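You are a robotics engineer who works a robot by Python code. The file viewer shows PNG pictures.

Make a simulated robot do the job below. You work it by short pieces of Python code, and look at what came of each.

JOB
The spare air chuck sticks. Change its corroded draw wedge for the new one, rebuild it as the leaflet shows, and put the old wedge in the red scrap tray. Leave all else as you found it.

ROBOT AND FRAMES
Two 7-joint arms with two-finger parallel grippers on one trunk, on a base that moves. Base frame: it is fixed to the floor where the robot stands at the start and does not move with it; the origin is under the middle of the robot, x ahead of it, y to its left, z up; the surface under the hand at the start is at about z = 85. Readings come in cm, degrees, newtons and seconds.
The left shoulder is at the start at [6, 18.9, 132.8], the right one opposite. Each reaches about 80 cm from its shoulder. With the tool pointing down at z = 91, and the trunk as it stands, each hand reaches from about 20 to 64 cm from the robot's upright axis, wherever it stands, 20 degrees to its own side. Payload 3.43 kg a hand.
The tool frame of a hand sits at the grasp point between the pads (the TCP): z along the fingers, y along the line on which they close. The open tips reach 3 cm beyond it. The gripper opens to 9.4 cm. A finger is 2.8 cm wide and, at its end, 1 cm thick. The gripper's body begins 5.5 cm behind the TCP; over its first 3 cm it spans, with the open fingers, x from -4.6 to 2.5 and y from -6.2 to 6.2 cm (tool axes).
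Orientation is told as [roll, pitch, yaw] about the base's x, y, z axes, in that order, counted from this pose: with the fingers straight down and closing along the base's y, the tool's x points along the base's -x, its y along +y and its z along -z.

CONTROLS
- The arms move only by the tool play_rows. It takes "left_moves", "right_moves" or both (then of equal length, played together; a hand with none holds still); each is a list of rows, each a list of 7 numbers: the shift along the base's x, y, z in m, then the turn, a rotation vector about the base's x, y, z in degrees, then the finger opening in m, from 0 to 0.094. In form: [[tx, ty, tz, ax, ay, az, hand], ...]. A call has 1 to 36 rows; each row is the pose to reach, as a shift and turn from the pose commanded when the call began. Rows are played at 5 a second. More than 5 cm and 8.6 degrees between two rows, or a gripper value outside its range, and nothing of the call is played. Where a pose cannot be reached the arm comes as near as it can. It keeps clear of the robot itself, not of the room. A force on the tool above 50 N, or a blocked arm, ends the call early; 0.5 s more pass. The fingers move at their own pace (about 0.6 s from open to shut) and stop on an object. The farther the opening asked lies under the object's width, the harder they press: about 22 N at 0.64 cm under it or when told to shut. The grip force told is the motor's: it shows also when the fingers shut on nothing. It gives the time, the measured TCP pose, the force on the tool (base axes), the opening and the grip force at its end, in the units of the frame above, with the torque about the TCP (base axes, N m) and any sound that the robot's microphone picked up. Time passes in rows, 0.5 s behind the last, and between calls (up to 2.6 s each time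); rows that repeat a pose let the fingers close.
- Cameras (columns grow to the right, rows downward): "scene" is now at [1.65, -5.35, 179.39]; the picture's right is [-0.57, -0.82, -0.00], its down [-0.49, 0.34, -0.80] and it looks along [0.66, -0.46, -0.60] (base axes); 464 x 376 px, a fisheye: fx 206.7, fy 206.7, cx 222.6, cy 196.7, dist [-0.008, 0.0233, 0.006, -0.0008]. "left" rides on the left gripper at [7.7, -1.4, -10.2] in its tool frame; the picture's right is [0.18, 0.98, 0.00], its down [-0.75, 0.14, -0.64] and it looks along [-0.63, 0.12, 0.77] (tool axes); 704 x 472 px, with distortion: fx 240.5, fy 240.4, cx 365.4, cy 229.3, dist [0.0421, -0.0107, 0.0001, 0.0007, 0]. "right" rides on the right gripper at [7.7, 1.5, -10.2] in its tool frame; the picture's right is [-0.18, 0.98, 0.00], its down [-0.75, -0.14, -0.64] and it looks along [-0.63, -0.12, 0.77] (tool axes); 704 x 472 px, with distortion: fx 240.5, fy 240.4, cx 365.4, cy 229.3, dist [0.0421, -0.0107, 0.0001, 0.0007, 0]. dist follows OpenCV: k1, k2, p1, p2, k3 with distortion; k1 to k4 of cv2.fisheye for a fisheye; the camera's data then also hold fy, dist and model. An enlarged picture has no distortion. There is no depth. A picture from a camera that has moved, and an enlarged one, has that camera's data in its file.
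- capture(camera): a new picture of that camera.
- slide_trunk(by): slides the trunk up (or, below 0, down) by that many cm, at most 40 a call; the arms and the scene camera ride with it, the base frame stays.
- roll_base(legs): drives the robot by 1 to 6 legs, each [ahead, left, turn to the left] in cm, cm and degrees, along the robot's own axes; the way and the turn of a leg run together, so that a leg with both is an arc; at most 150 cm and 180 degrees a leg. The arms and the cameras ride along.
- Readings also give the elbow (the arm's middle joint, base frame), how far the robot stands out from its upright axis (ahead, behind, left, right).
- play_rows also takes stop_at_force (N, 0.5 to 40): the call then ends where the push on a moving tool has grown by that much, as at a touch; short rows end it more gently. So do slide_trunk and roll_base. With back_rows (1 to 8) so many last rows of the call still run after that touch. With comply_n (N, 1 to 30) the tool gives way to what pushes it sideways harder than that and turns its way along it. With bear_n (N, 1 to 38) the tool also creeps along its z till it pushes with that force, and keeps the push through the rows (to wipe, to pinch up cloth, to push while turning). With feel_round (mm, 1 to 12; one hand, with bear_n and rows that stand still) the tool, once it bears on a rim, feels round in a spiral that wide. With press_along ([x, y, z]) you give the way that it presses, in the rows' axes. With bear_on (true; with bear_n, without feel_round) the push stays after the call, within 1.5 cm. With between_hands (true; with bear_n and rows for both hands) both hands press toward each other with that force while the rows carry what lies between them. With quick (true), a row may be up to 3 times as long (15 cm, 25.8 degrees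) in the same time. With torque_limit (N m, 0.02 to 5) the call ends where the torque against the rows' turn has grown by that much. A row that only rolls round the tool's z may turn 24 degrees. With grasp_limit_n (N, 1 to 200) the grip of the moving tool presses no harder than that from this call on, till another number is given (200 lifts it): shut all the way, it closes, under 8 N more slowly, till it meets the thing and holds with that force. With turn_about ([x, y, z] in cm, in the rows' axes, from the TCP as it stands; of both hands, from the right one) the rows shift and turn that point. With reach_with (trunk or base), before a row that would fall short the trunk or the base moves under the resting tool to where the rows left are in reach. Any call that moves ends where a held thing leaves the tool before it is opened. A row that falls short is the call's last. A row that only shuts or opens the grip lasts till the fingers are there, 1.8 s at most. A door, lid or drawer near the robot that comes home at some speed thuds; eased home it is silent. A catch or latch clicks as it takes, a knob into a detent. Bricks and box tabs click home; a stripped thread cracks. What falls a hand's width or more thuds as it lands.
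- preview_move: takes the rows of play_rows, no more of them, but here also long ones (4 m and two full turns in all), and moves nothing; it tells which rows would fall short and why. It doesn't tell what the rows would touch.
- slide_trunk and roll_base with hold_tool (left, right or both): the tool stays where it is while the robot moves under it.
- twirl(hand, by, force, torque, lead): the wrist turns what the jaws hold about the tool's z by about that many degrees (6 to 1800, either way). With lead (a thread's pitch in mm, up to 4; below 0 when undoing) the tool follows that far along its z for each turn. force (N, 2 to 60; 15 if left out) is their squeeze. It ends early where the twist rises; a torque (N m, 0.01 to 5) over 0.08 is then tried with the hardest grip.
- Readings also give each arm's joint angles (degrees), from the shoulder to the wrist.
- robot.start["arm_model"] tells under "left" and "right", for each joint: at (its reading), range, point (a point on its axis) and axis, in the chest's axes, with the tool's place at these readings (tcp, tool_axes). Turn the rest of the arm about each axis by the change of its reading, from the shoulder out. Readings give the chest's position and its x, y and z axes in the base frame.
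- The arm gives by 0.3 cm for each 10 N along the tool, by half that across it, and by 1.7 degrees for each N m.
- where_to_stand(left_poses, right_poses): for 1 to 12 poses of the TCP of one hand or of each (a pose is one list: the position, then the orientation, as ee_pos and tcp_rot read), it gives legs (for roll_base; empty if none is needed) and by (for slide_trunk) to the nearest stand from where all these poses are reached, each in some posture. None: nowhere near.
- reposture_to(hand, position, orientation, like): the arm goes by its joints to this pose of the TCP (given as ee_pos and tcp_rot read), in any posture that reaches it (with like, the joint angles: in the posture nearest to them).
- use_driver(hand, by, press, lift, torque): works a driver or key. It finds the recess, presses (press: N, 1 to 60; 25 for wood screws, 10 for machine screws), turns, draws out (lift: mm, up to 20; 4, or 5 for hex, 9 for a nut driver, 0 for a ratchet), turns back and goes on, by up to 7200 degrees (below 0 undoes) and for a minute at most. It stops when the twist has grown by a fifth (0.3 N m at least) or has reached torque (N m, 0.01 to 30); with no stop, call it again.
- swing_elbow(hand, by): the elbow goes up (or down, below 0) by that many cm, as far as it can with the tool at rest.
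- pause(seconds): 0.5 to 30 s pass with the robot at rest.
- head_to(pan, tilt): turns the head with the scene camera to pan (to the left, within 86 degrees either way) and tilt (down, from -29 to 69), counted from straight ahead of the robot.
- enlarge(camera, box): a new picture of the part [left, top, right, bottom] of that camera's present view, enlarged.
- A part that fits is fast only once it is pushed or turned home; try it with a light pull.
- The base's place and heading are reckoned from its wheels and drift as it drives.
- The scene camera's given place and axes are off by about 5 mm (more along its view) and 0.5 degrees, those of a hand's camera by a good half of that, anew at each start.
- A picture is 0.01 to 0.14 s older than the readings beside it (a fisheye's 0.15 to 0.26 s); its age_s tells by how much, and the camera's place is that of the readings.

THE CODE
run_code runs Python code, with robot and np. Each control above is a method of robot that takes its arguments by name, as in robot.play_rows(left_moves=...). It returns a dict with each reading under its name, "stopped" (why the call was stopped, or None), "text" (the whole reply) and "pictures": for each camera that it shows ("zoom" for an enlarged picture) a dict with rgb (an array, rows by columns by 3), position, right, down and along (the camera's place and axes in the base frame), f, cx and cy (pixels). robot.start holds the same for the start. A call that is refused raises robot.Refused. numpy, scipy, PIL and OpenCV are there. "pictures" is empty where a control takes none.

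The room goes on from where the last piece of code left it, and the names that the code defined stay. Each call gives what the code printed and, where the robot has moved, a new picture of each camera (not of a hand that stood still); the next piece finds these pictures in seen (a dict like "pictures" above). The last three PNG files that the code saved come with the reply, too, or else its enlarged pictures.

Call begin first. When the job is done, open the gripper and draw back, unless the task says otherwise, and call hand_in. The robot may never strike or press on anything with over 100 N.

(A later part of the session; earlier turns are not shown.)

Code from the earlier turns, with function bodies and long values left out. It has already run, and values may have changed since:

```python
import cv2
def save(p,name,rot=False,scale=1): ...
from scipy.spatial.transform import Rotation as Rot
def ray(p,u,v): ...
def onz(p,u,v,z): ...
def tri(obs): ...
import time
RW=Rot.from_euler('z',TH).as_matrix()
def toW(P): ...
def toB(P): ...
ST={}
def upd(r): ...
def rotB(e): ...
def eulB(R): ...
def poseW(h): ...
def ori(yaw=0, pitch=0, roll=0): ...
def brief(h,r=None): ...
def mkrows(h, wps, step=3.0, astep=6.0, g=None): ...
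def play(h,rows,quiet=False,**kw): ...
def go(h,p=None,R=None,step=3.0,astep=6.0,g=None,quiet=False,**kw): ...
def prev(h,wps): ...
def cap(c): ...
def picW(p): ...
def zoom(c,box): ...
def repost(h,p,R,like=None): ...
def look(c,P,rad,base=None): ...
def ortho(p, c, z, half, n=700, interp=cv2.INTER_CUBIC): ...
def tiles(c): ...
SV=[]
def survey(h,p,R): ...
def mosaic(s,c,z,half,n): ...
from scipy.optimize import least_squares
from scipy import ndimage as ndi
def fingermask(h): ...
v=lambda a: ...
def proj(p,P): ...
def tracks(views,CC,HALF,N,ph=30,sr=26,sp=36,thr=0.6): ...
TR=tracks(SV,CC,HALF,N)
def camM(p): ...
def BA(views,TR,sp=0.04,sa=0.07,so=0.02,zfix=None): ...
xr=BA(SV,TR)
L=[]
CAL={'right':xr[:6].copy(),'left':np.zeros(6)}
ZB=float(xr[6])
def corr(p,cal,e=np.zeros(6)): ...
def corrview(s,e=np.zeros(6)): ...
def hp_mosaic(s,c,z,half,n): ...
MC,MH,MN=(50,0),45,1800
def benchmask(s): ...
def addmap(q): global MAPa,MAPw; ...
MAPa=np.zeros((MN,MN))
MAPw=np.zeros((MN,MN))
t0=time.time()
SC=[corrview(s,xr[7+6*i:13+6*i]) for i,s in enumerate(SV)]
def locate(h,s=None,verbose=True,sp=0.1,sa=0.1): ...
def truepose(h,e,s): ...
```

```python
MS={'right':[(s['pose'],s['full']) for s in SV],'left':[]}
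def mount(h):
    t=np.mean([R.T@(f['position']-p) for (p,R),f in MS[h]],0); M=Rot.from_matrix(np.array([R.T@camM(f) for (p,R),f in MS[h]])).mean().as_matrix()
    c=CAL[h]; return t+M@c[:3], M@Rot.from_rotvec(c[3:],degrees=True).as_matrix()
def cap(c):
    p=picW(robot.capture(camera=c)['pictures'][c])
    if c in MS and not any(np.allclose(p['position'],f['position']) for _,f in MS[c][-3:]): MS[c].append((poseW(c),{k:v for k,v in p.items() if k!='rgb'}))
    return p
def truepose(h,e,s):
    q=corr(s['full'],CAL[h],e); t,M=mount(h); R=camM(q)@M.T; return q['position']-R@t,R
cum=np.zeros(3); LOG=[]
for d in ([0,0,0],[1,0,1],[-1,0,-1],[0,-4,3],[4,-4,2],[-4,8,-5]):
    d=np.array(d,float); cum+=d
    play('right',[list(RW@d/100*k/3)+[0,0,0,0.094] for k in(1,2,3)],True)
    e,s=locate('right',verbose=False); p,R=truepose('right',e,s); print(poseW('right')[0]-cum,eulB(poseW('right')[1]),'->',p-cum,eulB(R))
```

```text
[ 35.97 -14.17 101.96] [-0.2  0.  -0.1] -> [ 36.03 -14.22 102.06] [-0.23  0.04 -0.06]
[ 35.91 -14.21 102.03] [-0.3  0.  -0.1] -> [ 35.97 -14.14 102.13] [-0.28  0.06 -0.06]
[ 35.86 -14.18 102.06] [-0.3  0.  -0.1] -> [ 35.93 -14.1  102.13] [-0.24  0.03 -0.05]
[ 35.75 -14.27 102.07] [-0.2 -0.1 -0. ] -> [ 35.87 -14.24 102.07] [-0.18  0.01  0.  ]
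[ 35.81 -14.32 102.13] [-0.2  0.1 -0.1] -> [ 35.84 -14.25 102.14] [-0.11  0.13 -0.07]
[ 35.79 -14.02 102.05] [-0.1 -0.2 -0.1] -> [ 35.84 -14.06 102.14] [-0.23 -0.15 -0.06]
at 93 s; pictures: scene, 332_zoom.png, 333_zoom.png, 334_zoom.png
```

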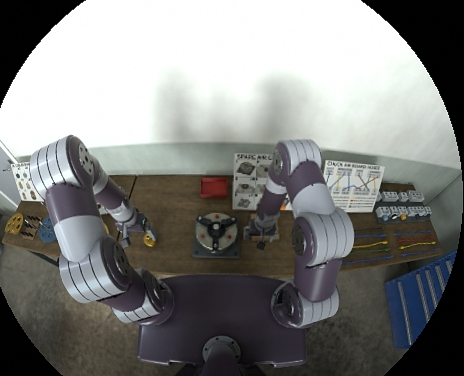

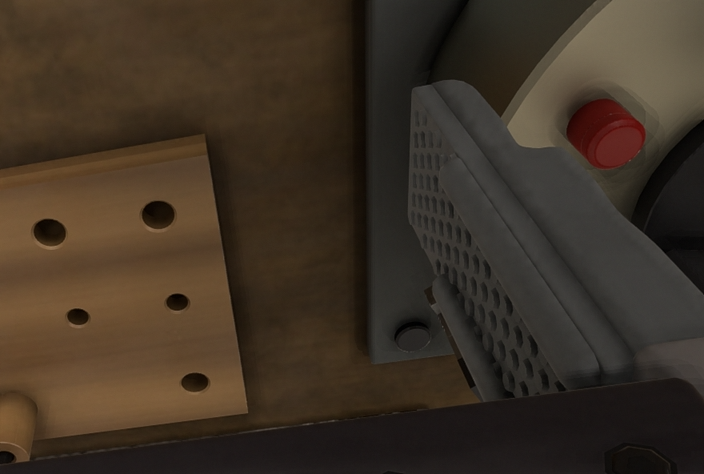

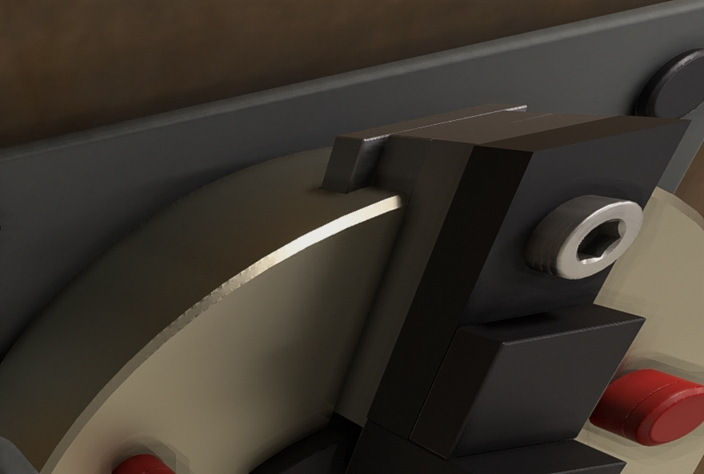

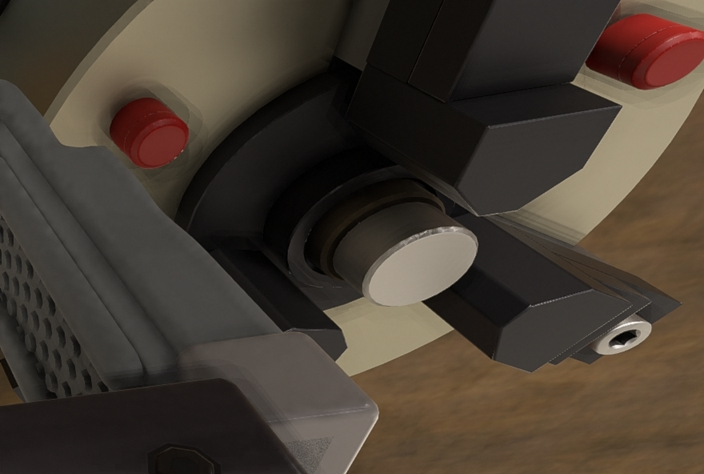

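```python
def setpose(p,o,M):
    q=dict(p); q['position']=np.array(o); q['right'],q['down'],q['along']=M.T; return q
t_,M_=mount('right')
def view_with(s,t,M):
    p,R=s['pose']; o=p+R@t; Mo=R@M
    q=dict(h=s['h'],pose=s['pose'],full=setpose(s['full'],o,Mo),tiles=[setpose(x,o,Mo) for x in s['tiles']])
    if 'ch' in s: q['ch']=setpose(s['ch'],o,Mo)
    return q
SV2=[view_with(s,t_,M_) for s in SV]
TR2=[]
for t in TR:
    tt=[]
    for k,Q in t:
        a,b=SV[k]['full'],SV2[k]['full']; d=camM(b)@camM(a).T@(Q-a['position']); tt.append((k,b['position']+d*(85-b['position'][2])/d[2]))
    TR2.append(tt)
x2=BA(SV2,TR2,sp=0.03,sa=0.05,so=0.01)
MOUNT={'right':(t_+M_@x2[:3],M_@Rot.from_rotvec(x2[3:6],degrees=True).as_matrix())}
print(MOUNT['right'][0]); ZB=float(x2[6])
CAL={'right':x2[:6],'left':np.zeros(6)}
SC=[corrview(s,x2[7+6*i:13+6*i]) for i,s in enumerate(SV2)]
CAL={'right':np.zeros(6)+1e-9,'left':np.zeros(6)}
MAPa=np.zeros((MN,MN));MAPw=np.zeros((MN,MN))
for q in SC: addmap(q)
save(np.vstack([np.hstack([ortho(SC[i]['ch'],(43,4),95.5,11,450) for i in ii]) for ii in((0,1,2),(3,4,6))]),'a.png')
```

```text
cal [0.026, -0.083, -0.027, -0.022, -0.043, 0.074, 85.15] sd [0.015, 0.031, 0.038, 0.016, 0.033, 0.035, 0.046] res med 0.0049855736203701425
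[[-0.06 -0.13 -0.07  0.04  0.11  0.02]
 [-0.03 -0.02  0.06  0.02 -0.05 -0.01]
 [-0.02 -0.02 -0.   -0.04 -0.07  0.06]
 [-0.02 -0.04 -0.04  0.09  0.13  0.  ]
 [ 0.02  0.03 -0.03  0.04 -0.06 -0.06]
 [ 0.04 -0.05 -0.04 -0.03  0.08  0.05]
 [-0.03 -0.02  0.04  0.01 -0.02 -0.04]
 [ 0.02  0.    0.11  0.04  0.03 -0.01]
 [ 0.02  0.11 -0.05  0.21 -0.   -0.12]
 [ 0.    0.07  0.01 -0.05 -0.06 -0.06]
 [-0.01  0.05 -0.11  0.03 -0.09 -0.03]
 [-0.02 -0.03  0.03 -0.04  0.01  0.07]
 [ 0.09  0.05  0.09 -0.01  0.04  0.13]]
[ 7.17  1.26 -9.76]
at 93 s; pictures: a.png
```

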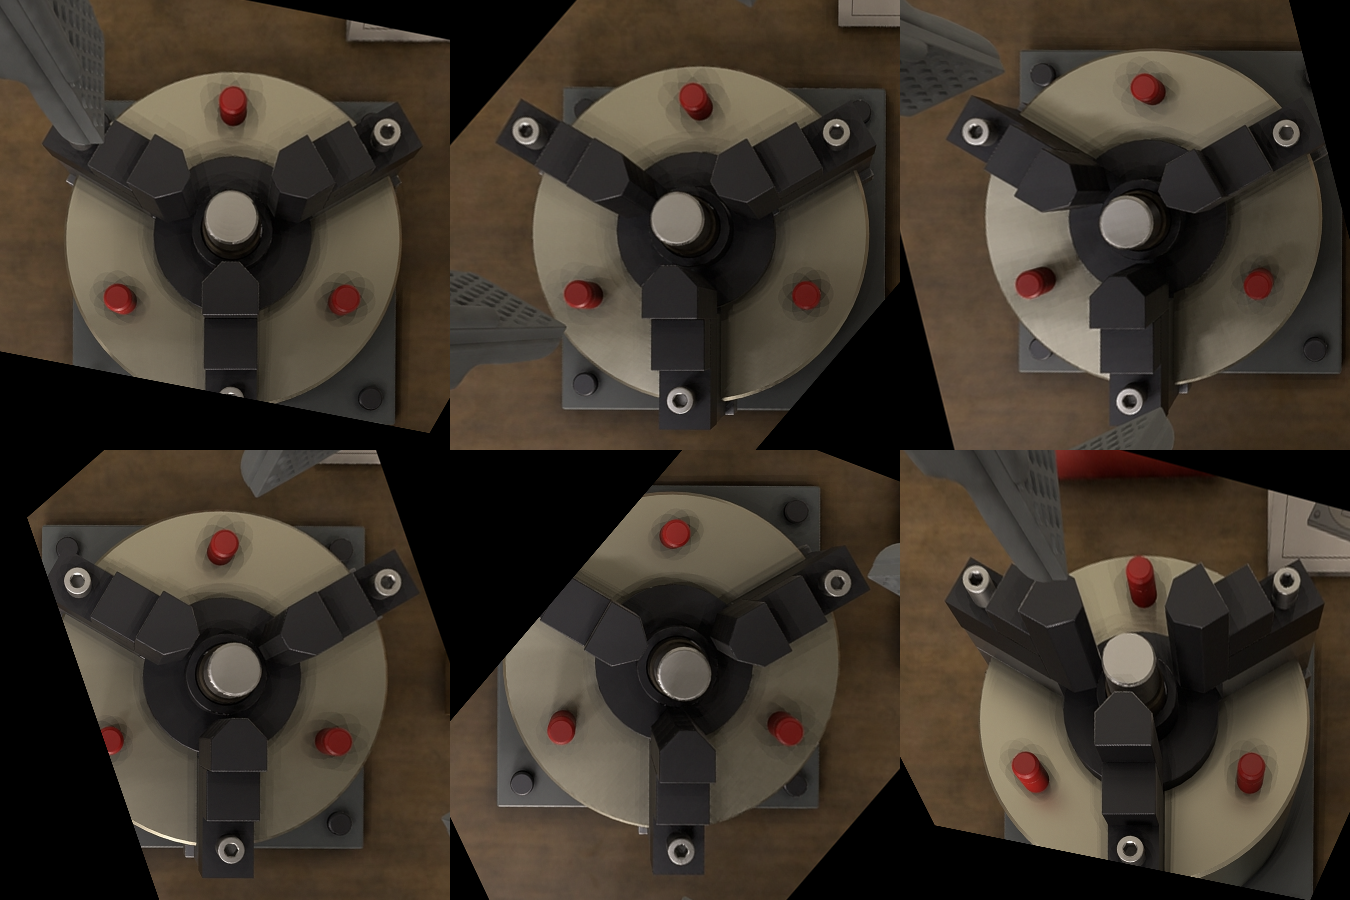

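```python
def circ(p,c,z,r,sr=0.6,rr=0.0,res=0.02,arc=None):
    half=r+rr+sr+0.2; n=int(2*half/res); half=n*res/2
    o=ortho(p,c,z,half,n).astype(np.float32)
    if (o.sum(2)==0).mean()>0.02: return None
    o=cv2.GaussianBlur(np.log(o+15),(0,0),1.2); gy,gx=np.gradient(o,axis=(0,1))
    a=np.linspace(0,2*np.pi,90,endpoint=False) if arc is None else np.radians(np.linspace(*arc,60))
    def sc(ci,cj,R):
        ii=ci-R/res*np.cos(a); jj=cj-R/res*np.sin(a)
        g=np.stack([ndi.map_coordinates(gy[...,k],[ii,jj],order=1)*np.cos(a)+ndi.map_coordinates(gx[...,k],[ii,jj],order=1)*np.sin(a) for k in range(3)])
        return np.sqrt(np.abs(g).mean(0)).mean()
    m=(n-1)/2; k=int(sr/res); best=(-1,)
    G=np.abs(gy).mean(2),np.abs(gx).mean(2)
    Mg=np.sqrt(np.sqrt(G[0]**2+G[1]**2))
    for R in (np.arange(r-rr,r+rr+1e-6,0.02) if rr else [r]):
        Rp=R/res; K=int(Rp)+3; ker=np.zeros((2*K+1,2*K+1),np.float32)
        for t in np.linspace(a[0],a[-1],360): ker[int(round(K-Rp*np.cos(t))),int(round(K-Rp*np.sin(t)))]+=1/360
        S=cv2.filter2D(Mg,-1,ker)[int(m)-k:int(m)+k+1,int(m)-k:int(m)+k+1]; i,j=np.unravel_index(S.argmax(),S.shape)
        if S.max()>best[0]: best=(S.max(),int(m)-k+i,int(m)-k+j,R)
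    from scipy.optimize import minimize
    if rr: f=minimize(lambda x:-sc(x[0],x[1],x[2]*res),[best[1],best[2],best[3]/res],method='Nelder-Mead',options=dict(initial_simplex=np.array([best[1],best[2],best[3]/res])+np.r_[np.zeros((1,3)),np.eye(3)],xatol=.05,fatol=1e-5)); R=f.x[2]*res
    else: f=minimize(lambda x:-sc(x[0],x[1],r),best[1:3],method='Nelder-Mead',options=dict(initial_simplex=np.array(best[1:3])+np.r_[np.zeros((1,2)),np.eye(2)],xatol=.05,fatol=1e-5)); R=r
    return np.array([c[0]-(f.x[0]-m)*res,c[1]-(f.x[1]-m)*res,z]),R,-f.fun
def tri2(L):
    # L: (camera position, point); robust
    w=np.ones(len(L))
    for it in range(12):
        A=np.zeros((3,3));b=np.zeros(3);Ms=[]
        for (o,q),wi in zip(L,w):
            d=(q-o)/np.linalg.norm(q-o);M=np.eye(3)-np.outer(d,d);A+=wi*M;b+=wi*M@o;Ms.append(M)
        X=np.linalg.solve(A,b); e=np.array([np.linalg.norm(M@(X-o)) for M,(o,q) in zip(Ms,L)]); w=1/(1+(e/0.03)**2)
    return X,e
def besttile(s,P,mar=1.2):
    uv=proj(s['full'],P)
    if not(5<uv[0]<699 and 5<uv[1]<467) or not fingermask(s['h'])[int(uv[1]),int(uv[0])]: return None
    best=None
    for t in s['tiles']:
        H,Wd=t['rgb'].shape[:2]; u,v=proj(t,P); m=min(u,v,Wd-u,H-v)
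        if m>20 and(best is None or m>best[0]): best=(m,t)
    return best and best[1]
def measure(views,P,r,sr=0.5,rr=0.0,name=''):
    P=np.array(P,float)
    for it in range(2):
        L=[];Rs=[]
        for s in views:
            t=besttile(s,P)
            if t is None: continue
            c=circ(t,P,P[2],r,sr if it==0 else 0.15,rr)
            if c: L.append((t['position'],c[0])); Rs.append(c[1])
        P,e=tri2(L)
    print(name,np.round(P,3).tolist(),'r %.3f'%np.median(Rs),e); return P
PT={}
def o2w(c,half,n,u,v): return [c[0]+half-(v+.5)*2*half/n,c[1]+half-(u+.5)*2*half/n]
for nm,uv,z,r in [('sF',(230,401),95.5,.6),('sL',(76,131),95.5,.6),('sR',(387,132),95.5,.6),('plug',(231,220),96.3,1.2)]:
    PT[nm]=measure(SC,o2w((43,4),11,450,*uv)+[z],r,.5,.1,nm)
save(ortho(SC[7]['tiles'][4],(49,-20),86.5,9,900),'a.png')
```

```text
sF [34.443, 3.717, 95.628] r 0.645 [0.01 0.02 0.02 0.   0.   0.01]
sL [47.562, 11.21, 95.622] r 0.655 [0.02 0.02 0.01 0.02 0.01 0.01 0.01 0.01]
sR [47.488, -3.896, 95.605] r 0.656 [0.01 0.01 0.01 0.01 0.01 0.   0.01]
plug [43.175, 3.669, 96.167] r 1.289 [0.   0.02 0.   0.01 0.01 0.01 0.02 0.01 0.01 0.01]
at 93 s; pictures: a.png
```

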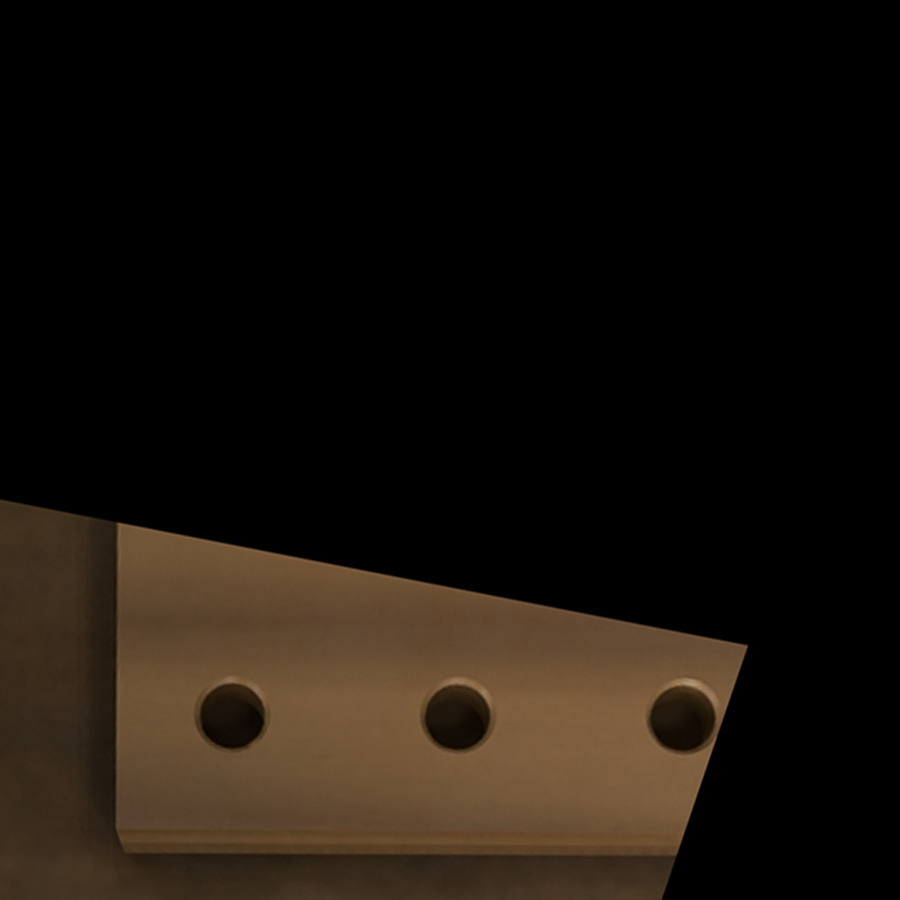

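```python
C0=np.array([43.17,3.675]); A0=-0.27
for k in range(3):
    PT['hp%d'%k]=measure(SC,[43.7,-15.65-4.5*k,86.5],.65,.5,.06,'hp%d'%k)
    PT['hs%d'%k]=measure(SC,[48.2,-15.65-4.5*k,86.5],.5,.5,.06,'hs%d'%k)
PT['hplug']=measure(SC,[53.2,-15.65,86.5],.63,.6,.06,'hplug')
save(np.hstack([mosaic(SC[i],(50,-21),86.6,10,650) for i in(7,9)]),'a.png')
save(np.vstack([np.hstack([ortho(SC[i]['ch'],C0,z,10,450) for i in (1,3,6)]) for z in(91.5,)]),'b.png')
```

```text
hp0 [43.563, -15.651, 86.823] r 0.635 [0.   0.   0.   0.   0.01 0.01 0.01 0.01 0.   0.   0.  ]
hs0 [48.018, -15.672, 86.823] r 0.457 [0.   0.   0.01 0.01 0.01 0.01 0.01 0.01 0.  ]
hp1 [43.537, -20.108, 86.826] r 0.635 [0.01 0.01 0.   0.01 0.01 0.   0.   0.   0.   0.  ]
hs1 [47.994, -20.129, 86.818] r 0.458 [0.   0.01 0.01 0.01 0.01 0.   0.01 0.   0.  ]
hp2 [43.515, -24.562, 86.832] r 0.635 [0.01 0.01 0.01 0.01 0.   0.   0.   0.  ]
hs2 [47.968, -24.585, 86.823] r 0.458 [0.   0.01 0.01 0.01 0.01 0.01 0.   0.   0.  ]
hplug [52.978, -15.697, 86.815] r 0.635 [0.   0.   0.01 0.   0.01 0.01 0.01 0.   0.   0.01]
at 93 s; pictures: a.png, b.png
```

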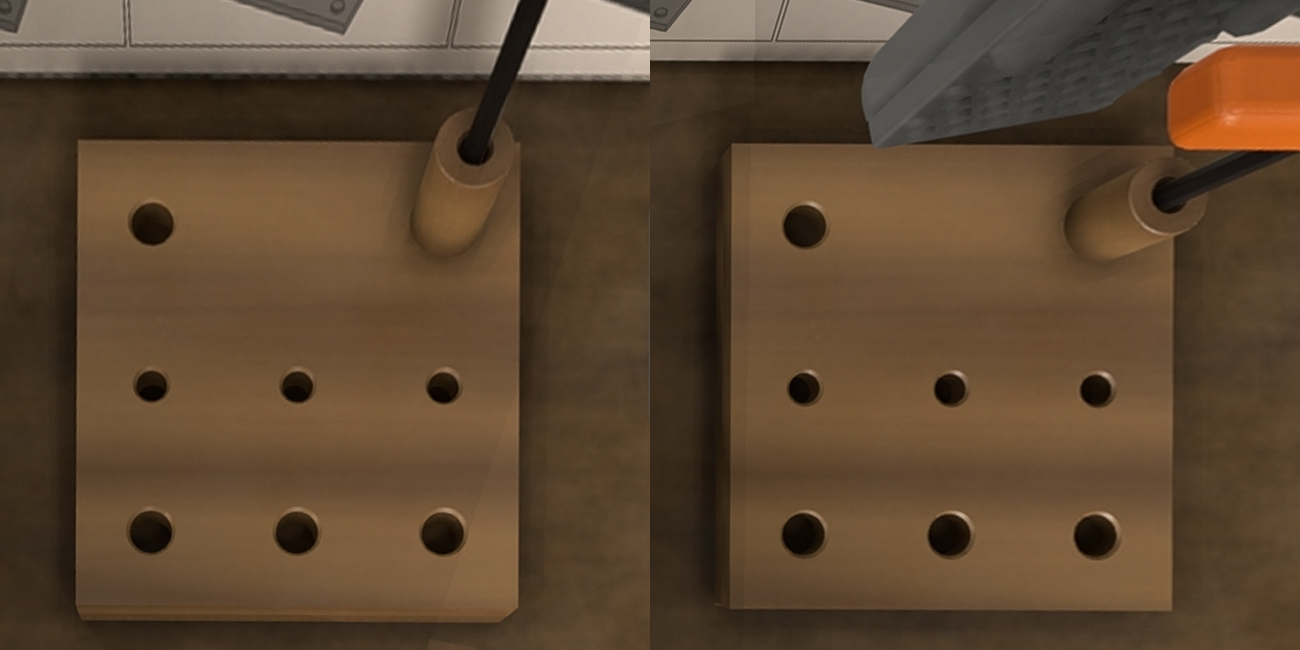

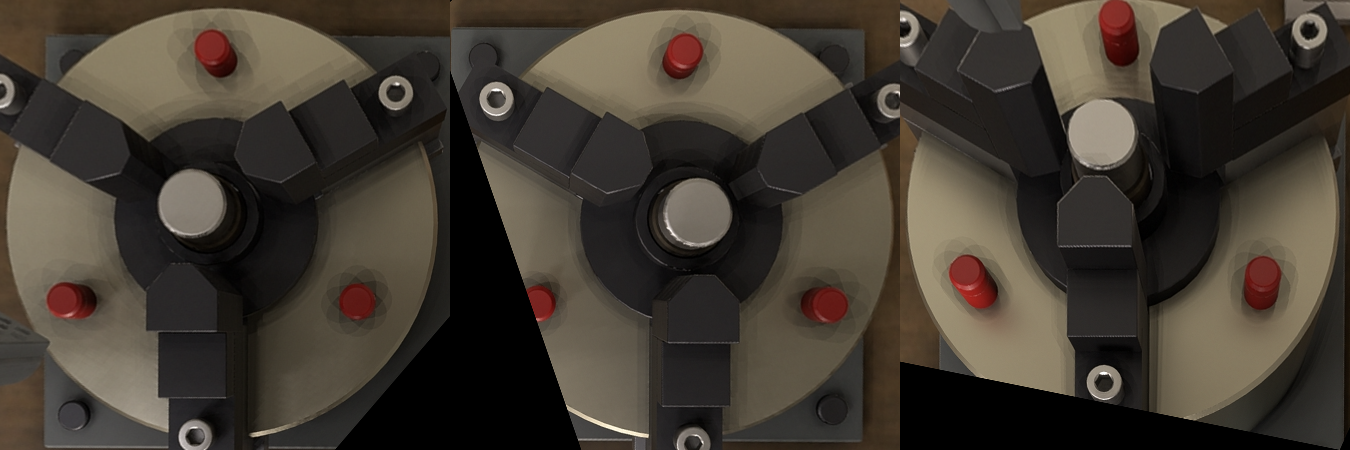

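```python
def BA(views,TR,sp=0.05,sa=0.06,so=0.008,prior=np.zeros(6)):
    nv=len(views); ks=np.array([k for t in TR for k,_ in t]); ti=np.array([i for i,t in enumerate(TR) for _ in t]); Q=np.array([q for t in TR for _,q in t])
    O=np.array([s['full']['position'] for s in views]); M=np.array([camM(s['full']) for s in views])
    dc=np.einsum('nji,nj->ni',M[ks],Q-O[ks]); cnt=np.bincount(ti)
    def hit(x):
        dR=Rot.from_rotvec(x[3:6],degrees=True).as_matrix(); e=x[7:].reshape(nv,6)
        Ev=Rot.from_rotvec(e[:,3:],degrees=True).as_matrix()
        Mo=Ev@M@dR; Oo=O+M@x[:3]+e[:,:3]
        d=np.einsum('nij,nj->ni',Mo[ks],dc); z=x[6]
        H=(Oo[ks]+d*((z-Oo[ks,2])/d[:,2])[:,None])[:,:2]
        m=np.stack([np.bincount(ti,H[:,a])/cnt for a in(0,1)],1)
        # residual as an angle in the camera
        v=np.c_[m[ti],np.full(len(ti),z)]-Oo[ks]; v/=np.linalg.norm(v,axis=1)[:,None]
        vc=np.einsum('nji,nj->ni',Mo[ks],v)
        return (vc-dc/np.linalg.norm(dc,axis=1)[:,None])*35,e
    def fun(x):
        r,e=hit(x); r=r.ravel()/so; r=np.sign(r)*np.sqrt(2*(np.sqrt(1+r*r)-1))
        return np.r_[r,(e[:,:3]/sp).ravel(),(e[:,3:]/sa).ravel(),(x[:3]-prior[:3])/.3,(x[3:6]-prior[3:])/.3,(x[6]-85)/2]
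    x0=np.zeros(7+6*nv); x0[6]=85
    s=least_squares(fun,x0); r,e=hit(s.x)
    sd=np.sqrt(np.diag(np.linalg.inv(s.jac.T@s.jac)))
    print('cal',np.round(s.x[:7],3).tolist(),'sd',np.round(sd[:7],3).tolist(),'res med',np.median(np.linalg.norm(r,axis=1)))
    print(np.round(e,2)); return s.x
CAL={'right':np.zeros(6),'left':np.zeros(6)}
tn,Mn=mount('right'); print(tn)
def fuse(pose,p,tn,Mn):
    P,R=pose; o=.5*(P+R@tn+p['position']); M=Rot.from_matrix(np.array([R@Mn,camM(p)])).mean().as_matrix(); return o,M
def view_at(s,o,M):
    q=dict(h=s['h'],pose=s.get('pose'),full=setpose(s['full'],o,M),tiles=[setpose(x,o,M) for x in s['tiles']])
    if 'ch' in s: q['ch']=setpose(s['ch'],o,M)
    return q
SV2=[view_at(s,*fuse(s['pose'],s['full'],tn,Mn)) for s in SV]
TR2=[]
for t in TR:
    tt=[]
    for k,Q in t:
        a,b=SV[k]['full'],SV2[k]['full']; d=camM(b)@camM(a).T@(Q-a['position']); tt.append((k,b['position']+d*(85-b['position'][2])/d[2]))
    TR2.append(tt)
x2=BA(SV2,TR2,sp=0.04,sa=0.05)
CAL['right']=x2[:6].copy()
SC=[corrview(s,x2[7+6*i:13+6*i]) for i,s in enumerate(SV2)]
for nm,r,rr in [('sF',.65,.03),('sL',.65,.03),('sR',.65,.03),('plug',1.3,.03),('hp0',.64,0),('hp1',.64,0),('hp2',.64,0),('hs0',.46,0),('hs1',.46,0),('hs2',.46,0),('hplug',.64,0)]:
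    PT[nm]=measure(SC,PT[nm],r,.4,rr,nm)
save(np.zeros((8,8,3)),'a.png')
```

```text
[  7.63   1.43 -10.13]
cal [-0.114, 0.192, 0.46, -0.009, 0.056, 0.296, 84.975] sd [0.018, 0.039, 0.048, 0.016, 0.037, 0.039, 0.06] res med 0.003936900405313866
[[-0.02 -0.04  0.01  0.04  0.03 -0.  ]
 [-0.02  0.01  0.02  0.02 -0.06  0.01]
 [-0.06  0.02  0.   -0.    0.03  0.03]
 [ 0.02 -0.02  0.02  0.14  0.1  -0.02]
 [ 0.04  0.03  0.02  0.03 -0.01 -0.02]
 [ 0.02  0.03 -0.04  0.04  0.07  0.04]
 [-0.01  0.02  0.07  0.    0.   -0.05]
 [-0.   -0.05  0.03 -0.    0.03 -0.06]
 [ 0.    0.02 -0.07  0.1   0.04 -0.1 ]
 [-0.01  0.03 -0.02 -0.02 -0.07  0.01]
 [-0.    0.   -0.06 -0.01 -0.07 -0.04]
 [-0.02 -0.03 -0.03 -0.03 -0.04  0.07]
 [ 0.07 -0.02  0.03  0.01  0.01  0.11]]
sF [34.431, 3.773, 95.558] r 0.650 [0.02 0.02 0.02 0.   0.01 0.01]
sL [47.656, 11.339, 95.546] r 0.661 [0.02 0.01 0.02 0.03 0.02 0.   0.01 0.02]
sR [47.591, -3.898, 95.53] r 0.662 [0.   0.02 0.01 0.01 0.01 0.   0.01]
plug [43.236, 3.73, 96.096] r 1.301 [0.01 0.03 0.   0.02 0.01 0.02 0.02 0.01 0.01 0.02]
hp0 [43.64, -15.76, 86.664] r 0.640 [0.   0.01 0.   0.   0.   0.01 0.   0.01 0.   0.   0.  ]
hp1 [43.619, -20.258, 86.664] r 0.640 [0.01 0.01 0.   0.01 0.   0.   0.   0.   0.   0.  ]
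hp2 [43.599, -24.754, 86.669] r 0.640 [0.01 0.01 0.02 0.   0.   0.   0.   0.  ]
hs0 [48.136, -15.779, 86.661] r 0.460 [0.   0.01 0.01 0.   0.01 0.   0.01 0.01 0.  ]
hs1 [48.116, -20.277, 86.656] r 0.460 [0.   0.01 0.01 0.   0.   0.   0.   0.   0.  ]
hs2 [48.094, -24.775, 86.658] r 0.460 [0.01 0.01 0.01 0.   0.   0.   0.   0.   0.  ]
hplug [53.141, -15.801, 86.655] r 0.640 [0.01 0.01 0.01 0.   0.   0.   0.   0.   0.   0.01]
at 93 s; pictures: a.png
```

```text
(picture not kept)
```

```python
ZB=float(x2[6]); C0=np.array([43.23,3.735]); A0=-0.25
MAPa=np.zeros((MN,MN));MAPw=np.zeros((MN,MN))
for q in SC: addmap(q)
go('right',[36,-20,114],ori(0),quiet=True); go('right',[32,-36,114],ori(0))
SL=[]
def surveyL(p,R):
    r=robot.preview_move(left_moves=[[float(x) for x in q] for q in mkrows('left',[(p,R)],50,60)])
    if 'every row is in reach' not in r['text']: print('skip',p,r['text']); return
    go('left',p,R,quiet=True); upd(robot.pause(seconds=0.5)); brief('left')
    f=cap('left'); SL.append(dict(h='left',pose=poseW('left'),full=f,tiles=tiles('left'),ch=look('left',[43,4,94],12,f)))
surveyL([42,22,112],ori(0))
surveyL([38,-8,112],ori(0))
surveyL([40,-12,112],ori(-70))
surveyL([43,10,111],ori(80))
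surveyL([36,10,110],ori(0,-22))
surveyL([44,22,108],ori(-70))
surveyL([50,32,106],ori(0))
surveyL([50,30,106],ori(70))
surveyL([38,28,104],ori(0,0,-15))
save(SL[-1]['full'],'a.png',True)
```

```text
right p=[ 31.78 -35.98 113.86] e=[-0.2  0.   0. ] F=[-0.32  0.02 -0.9 ] M=[ 0.02 -0.05 -0.02] w=9.42 gf=0.1 | right joints allow a turn about the tool's z of: [200.0, -130.0]
left p=[ 42.13  22.15 111.85] e=[0.1 0.  0.1] F=[ 0.75 -0.12 -0.2 ] M=[0.   0.   0.01] w=9.41 gf=0.1
left p=[ 37.86  -8.28 111.96] e=[0.1 0.  0.1] F=[0.07 1.36 0.9 ] M=[-0.   -0.02  0.01] w=9.41 gf=0.1
left p=[ 39.87 -11.84 112.21] e=[ -0.1   0.3 -70.2] F=[ 0.56  0.24 -0.4 ] M=[-0.02 -0.   -0.01] w=9.41 gf=0.0
left p=[ 42.93  10.18 111.  ] e=[-0.  -0.2 80.1] F=[ 0.05 -0.61  0.1 ] M=[ 0.    0.02 -0.01] w=9.41 gf=0.0
left p=[ 36.08   9.85 110.14] e=[ -0.2 -22.1   0. ] F=[ 0.29 -0.34  0.2 ] M=[-0.   -0.03 -0.01] w=9.41 gf=0.0
skip [44, 22, 108] left hand would fall short: row 2 (row 2: joint 5 at its end (1 is at the shoulder); short by 2.9 cm and 14.0 degrees; another posture of the arm reaches the last pose; with reach_with the robot looks for a place from which the rows are in reach)
skip [50, 32, 106] left hand would fall short: row 1 (row 1: the arm can't take that pose from this posture; short by 12.0 cm and 10.0 degrees; another posture of the arm reaches the last pose; with reach_with the robot looks for a place from which the rows are in reach)
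left p=[ 49.94  30.19 105.72] e=[ 0.2 -0.1 69.9] F=[-0.8  -1.33 -0.3 ] M=[-0.03 -0.02 -0.02] w=9.41 gf=0.1
left p=[ 38.25  27.82 104.16] e=[-15.1   0.3   0. ] F=[-0.56 -0.24  0.2 ] M=[ 0.    0.   -0.01] w=9.41 gf=0.1
at 123 s; pictures: scene, right, left, a.png
```

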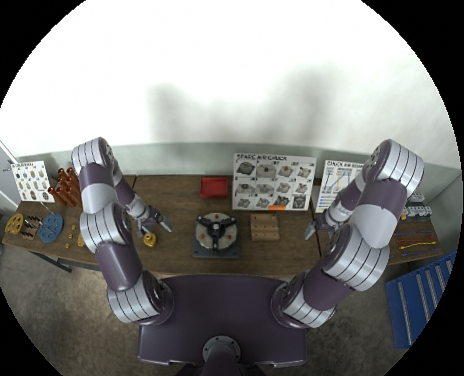

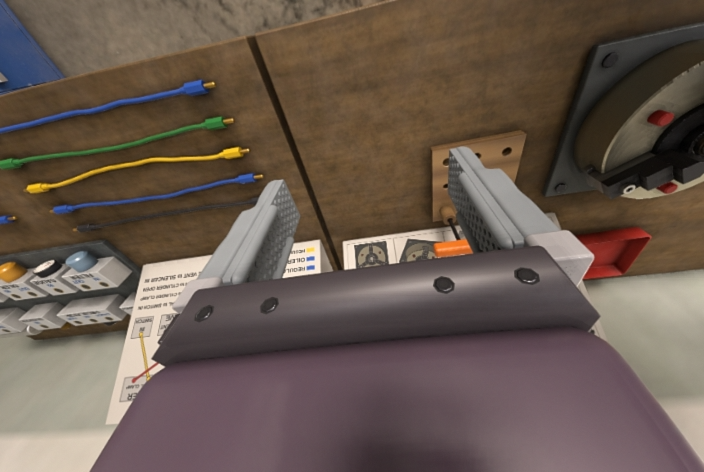

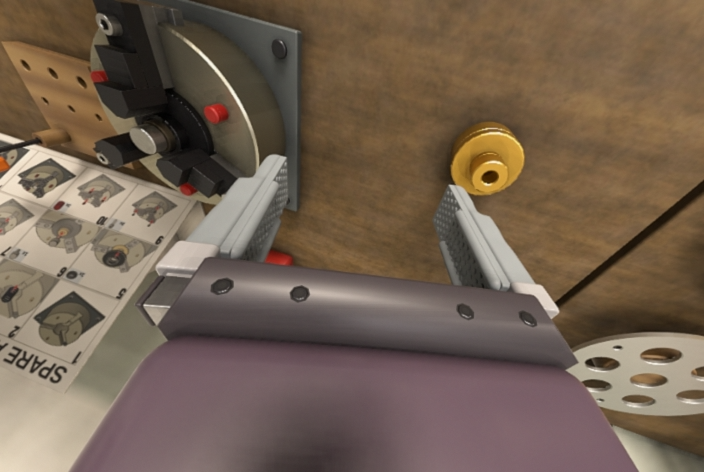

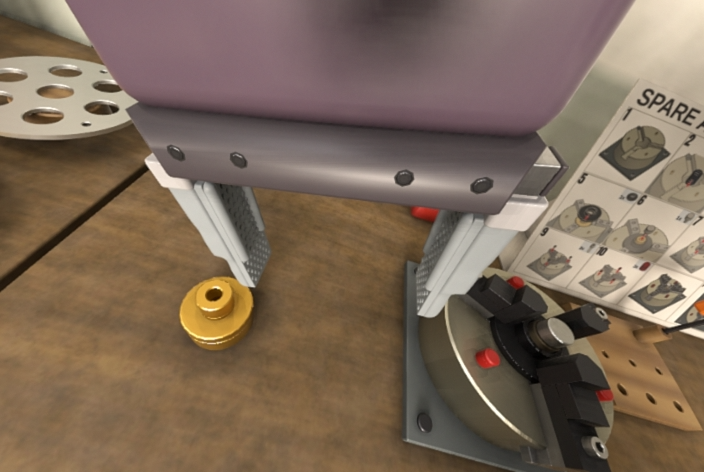

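```python
def nominal(h):
    c=CAL[h].copy(); CAL[h]=np.zeros(6); r=mount(h); CAL[h]=c; return r
NOM={h:nominal(h) for h in('left','right')}; print(NOM['left'][0],NOM['right'][0])
SL2=[view_at(s,*fuse(s['pose'],s['full'],*NOM['left'])) for s in SL]
for it in range(2):
    D=[];ES=[]
    for s in SL2:
        e,_=locate('left',s,True,sp=0.5 if it==0 else 0.08,sa=0.5 if it==0 else 0.08); q=corr(s['full'],CAL['left'],e); M=camM(s['full']); ES.append(e)
        if e.any(): D.append(np.r_[M.T@(q['position']-s['full']['position']),Rot.from_matrix(M.T@camM(q)).as_rotvec(degrees=True)])
    print(np.array(D)); newc=np.mean(D,0)
    if it==1: SLC=[corrview(s,e) for s,e in zip(SL2,ES)]
    CAL['left']=newc; print(newc)
for q in SLC: addmap(q)
for nm,r in [('sF',.655),('sL',.655),('plug',1.3)]: measure(SLC,PT[nm],r,.3,0,nm)
save(zoom('left',[420,100,560,215]),'a.png',True)
save(np.hstack([mosaic(SLC[i],(40,38),89,7,400) for i in(0,5,6)]),'b.png')
```

```text
[  7.76  -1.47 -10.14] [  7.63   1.43 -10.13]
locate n 306 e [ 0.25  0.02 -0.08  0.07  0.17 -0.17] sd [0.01 0.01 0.01 0.01 0.01 0.01] res 0.005
locate n 421 e [ 0.16  0.04 -0.12  0.1   0.04 -0.21] sd [0.   0.   0.   0.   0.01 0.  ] res 0.005
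locate n 240 e [ 0.09 -0.02 -0.13 -0.    0.09 -0.25] sd [0.01 0.   0.01 0.01 0.01 0.  ] res 0.005
locate n 352 e [ 0.22  0.14 -0.13 -0.02  0.14 -0.19] sd [0.01 0.01 0.   0.01 0.01 0.  ] res 0.007
locate n 365 e [ 0.29  0.04 -0.11  0.24  0.21 -0.12] sd [0.   0.01 0.   0.   0.   0.  ] res 0.007
locate n 350 e [ 0.27  0.14 -0.17  0.    0.14 -0.18] sd [0.   0.01 0.   0.02 0.01 0.  ] res 0.008
locate n 183 e [ 0.16  0.01 -0.11  0.02  0.03 -0.14] sd [0.01 0.   0.01 0.   0.02 0.  ] res 0.005
[[-0.03  0.14  0.22  0.16 -0.03  0.2 ]
 [ 0.    0.06  0.2   0.02 -0.05  0.23]
 [ 0.06 -0.04  0.14  0.04 -0.22  0.14]
 [-0.22  0.02  0.18  0.02 -0.02  0.23]
 [-0.    0.04  0.31  0.17  0.03  0.29]
 [-0.24  0.03  0.25  0.02 -0.01  0.23]
 [ 0.01  0.06  0.18  0.06 -0.05  0.12]]
[-0.06  0.04  0.21  0.07 -0.05  0.21]
locate n 304 e [ 0.07  0.04  0.05 -0.01  0.08  0.02] sd [0.01 0.01 0.01 0.01 0.01 0.01] res 0.004
locate n 416 e [-0.02  0.06  0.02  0.02 -0.05 -0.02] sd [0.   0.   0.   0.   0.01 0.  ] res 0.005
locate n 232 e [ 0.06  0.16  0.   -0.11  0.14 -0.06] sd [0.01 0.   0.01 0.01 0.01 0.  ] res 0.005
locate n 332 e [ 0.16 -0.02  0.01  0.04  0.04 -0.01] sd [0.01 0.01 0.   0.01 0.01 0.  ] res 0.006
locate n 346 e [ 0.07  0.08 -0.06  0.09  0.11  0.02] sd [0.   0.01 0.   0.   0.   0.  ] res 0.006
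locate n 350 e [ 0.18 -0.01 -0.04  0.04  0.04  0.  ] sd [0.   0.01 0.   0.01 0.01 0.  ] res 0.007
locate n 179 e [-0.02  0.07  0.01 -0.06  0.    0.07] sd [0.01 0.   0.01 0.   0.02 0.  ] res 0.004
[[-0.03  0.13  0.23  0.15 -0.03  0.2 ]
 [ 0.    0.05  0.19  0.01 -0.05  0.23]
 [ 0.07 -0.04  0.14  0.05 -0.22  0.14]
 [-0.22  0.03  0.19  0.03 -0.03  0.24]
 [ 0.01  0.04  0.31  0.16  0.02  0.29]
 [-0.24  0.04  0.25  0.04 -0.01  0.23]
 [ 0.01  0.06  0.18  0.07 -0.05  0.12]]
[-0.06  0.04  0.21  0.07 -0.05  0.21]
sF [34.428, 3.764, 95.535] r 0.655 [0.01 0.01 0.01 0.  ]
sL [47.67, 11.341, 95.537] r 0.655 [0. 0.]
plug [43.248, 3.726, 96.081] r 1.300 [0.01 0.01 0.01 0.01]
at 123 s; pictures: a.png, b.png
```

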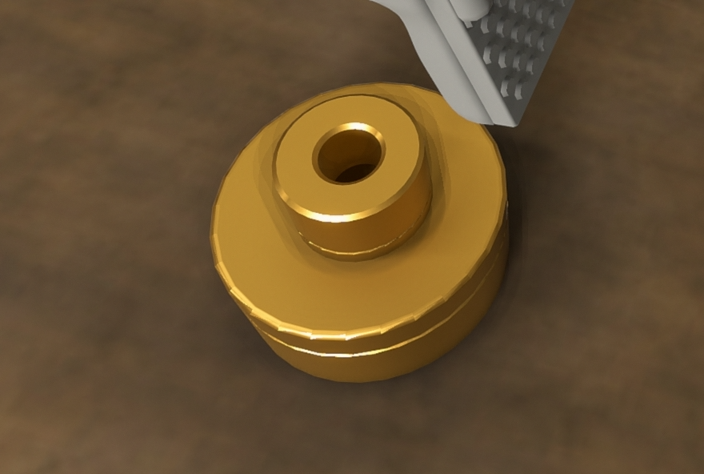

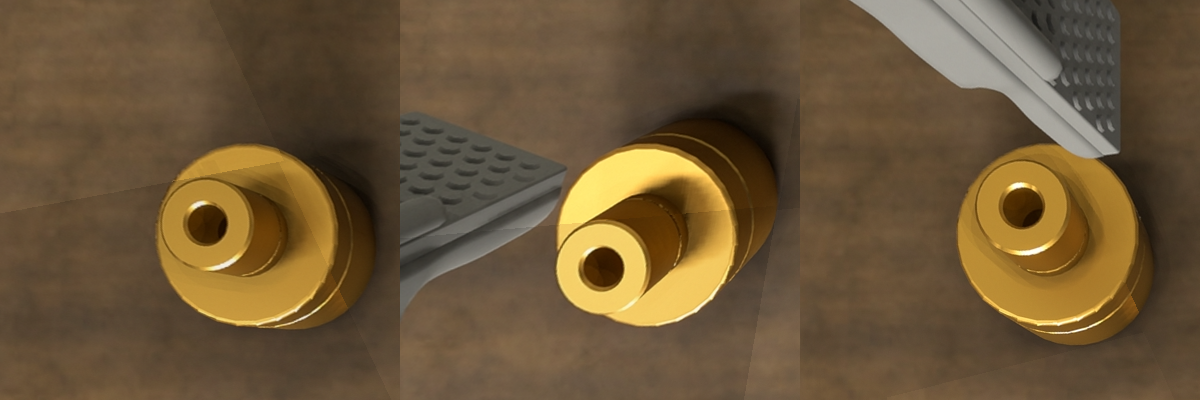

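```python
from PIL import ImageDraw
# left mount with a world offset
def fitL(x):
    r=[]
    for s,q in zip(SL2,SLC):
        a=corr(s['full'],x[:6]); r+=list((a['position']+x[6:9]-q['full']['position'])/.04)+list(Rot.from_matrix(camM(a)@camM(q['full']).T).as_rotvec(degrees=True)/.06)
    return np.r_[r,x[6:8]/.2,x[8]/.05]
f=least_squares(fitL,np.zeros(9)); print(f.x,np.std(f.fun)); CAL['left']=f.x[:6]; WOFF={'left':f.x[6:9],'right':np.zeros(3)}
def rect(s,O,U,V,ur,vr,px=60,grid=1.0,tile=None):
    # plane O+u*U+v*V ; picture right = u, up = v
    us=np.arange(ur[0],ur[1],1/px)+.5/px; vs=np.arange(vr[1],vr[0],-1/px)-.5/px
    P=(np.array(O,float)+us[None,:,None]*np.array(U,float)+vs[:,None,None]*np.array(V,float)).reshape(-1,3)
    out=np.zeros((len(vs),len(us),3),np.uint8)
    for t in ([s] if 'rgb' in s else [s['full']]+s.get('tiles',[])+([s['ch']] if 'ch' in s and tile=='ch' else [])):
        uv=proj(t,P).reshape(len(vs),len(us),2).astype(np.float32); H,Wd=t['rgb'].shape[:2]
        m=(uv[...,0]>1)&(uv[...,0]<Wd-2)&(uv[...,1]>1)&(uv[...,1]<H-2)
        if m.any(): out[m]=cv2.remap(np.ascontiguousarray(t['rgb']).astype(np.uint8),uv[...,0],uv[...,1],cv2.INTER_CUBIC)[m]
    out=(255*(out/255.)**GAM).astype(np.uint8)
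    if grid:
        ov=out.copy()
        for u in np.arange(np.ceil(ur[0]/grid)*grid,ur[1],grid):
            x=int(round((u-ur[0])*px-.5)); cv2.line(ov,(x,0),(x,len(vs)),(0,255,255),1); cv2.putText(out,'%g'%round(u,2),(x+2,12),0,.4,(255,255,0),1); cv2.putText(ov,'%g'%round(u,2),(x+2,12),0,.4,(255,255,0),1)
        for v in np.arange(np.ceil(vr[0]/grid)*grid,vr[1],grid):
            y=int(round((vr[1]-v)*px-.5)); cv2.line(ov,(0,y),(len(us),y),(0,255,255),1); cv2.putText(out,'%g'%round(v,2),(2,y-2),0,.4,(255,255,0),1); cv2.putText(ov,'%g'%round(v,2),(2,y-2),0,.4,(255,255,0),1)
        out=cv2.addWeighted(out,.72,ov,.28,0)
    return out
GAM=0.6
JA={'F':180+A0,'L':60+A0,'R':-60+A0}
def er(j): a=np.radians(JA[j]); return np.array([np.cos(a),np.sin(a),0])
def et(j): a=np.radians(JA[j]); return np.array([-np.sin(a),np.cos(a),0])
C3=np.r_[C0,0]; EZ=np.array([0,0,1.])
PT['wedge']=measure(SLC,[39.25,36.9,90.9],1.25,.7,.12,'wedge top')
PT['wedgeb']=measure(SLC,[39.25,36.9,88.7],3,.7,.15,'wedge shoulder')
save(rect(SC[12],C3+1.3*et('F'),er('F'),EZ,(0,12),(88,99),80),'a.png')
save(rect(SLC[6],C3-1.3*et('F'),er('F'),EZ,(0,12),(88,99),80),'b.png')
save(np.hstack([rect(SC[i],C3+EZ*z,et('F'),er('F'),(-3,3),(0,11),70) for i,z in((1,94.7),(3,94.7),(4,94.7))]),'c.png')
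```

```text
[-0.09 -0.05  0.14  0.07 -0.05  0.21  0.14  0.1   0.01] 0.8261638039871496
wedge top [38.931, 36.82, 90.905] r 1.126 [0.02 0.14 0.   0.02 0.25]
wedge shoulder [38.772, 36.302, 89.061] r 3.193 [0.02 0.03 0.01 0.02 0.07 0.01]
at 123 s; pictures: a.png, b.png, c.png
```

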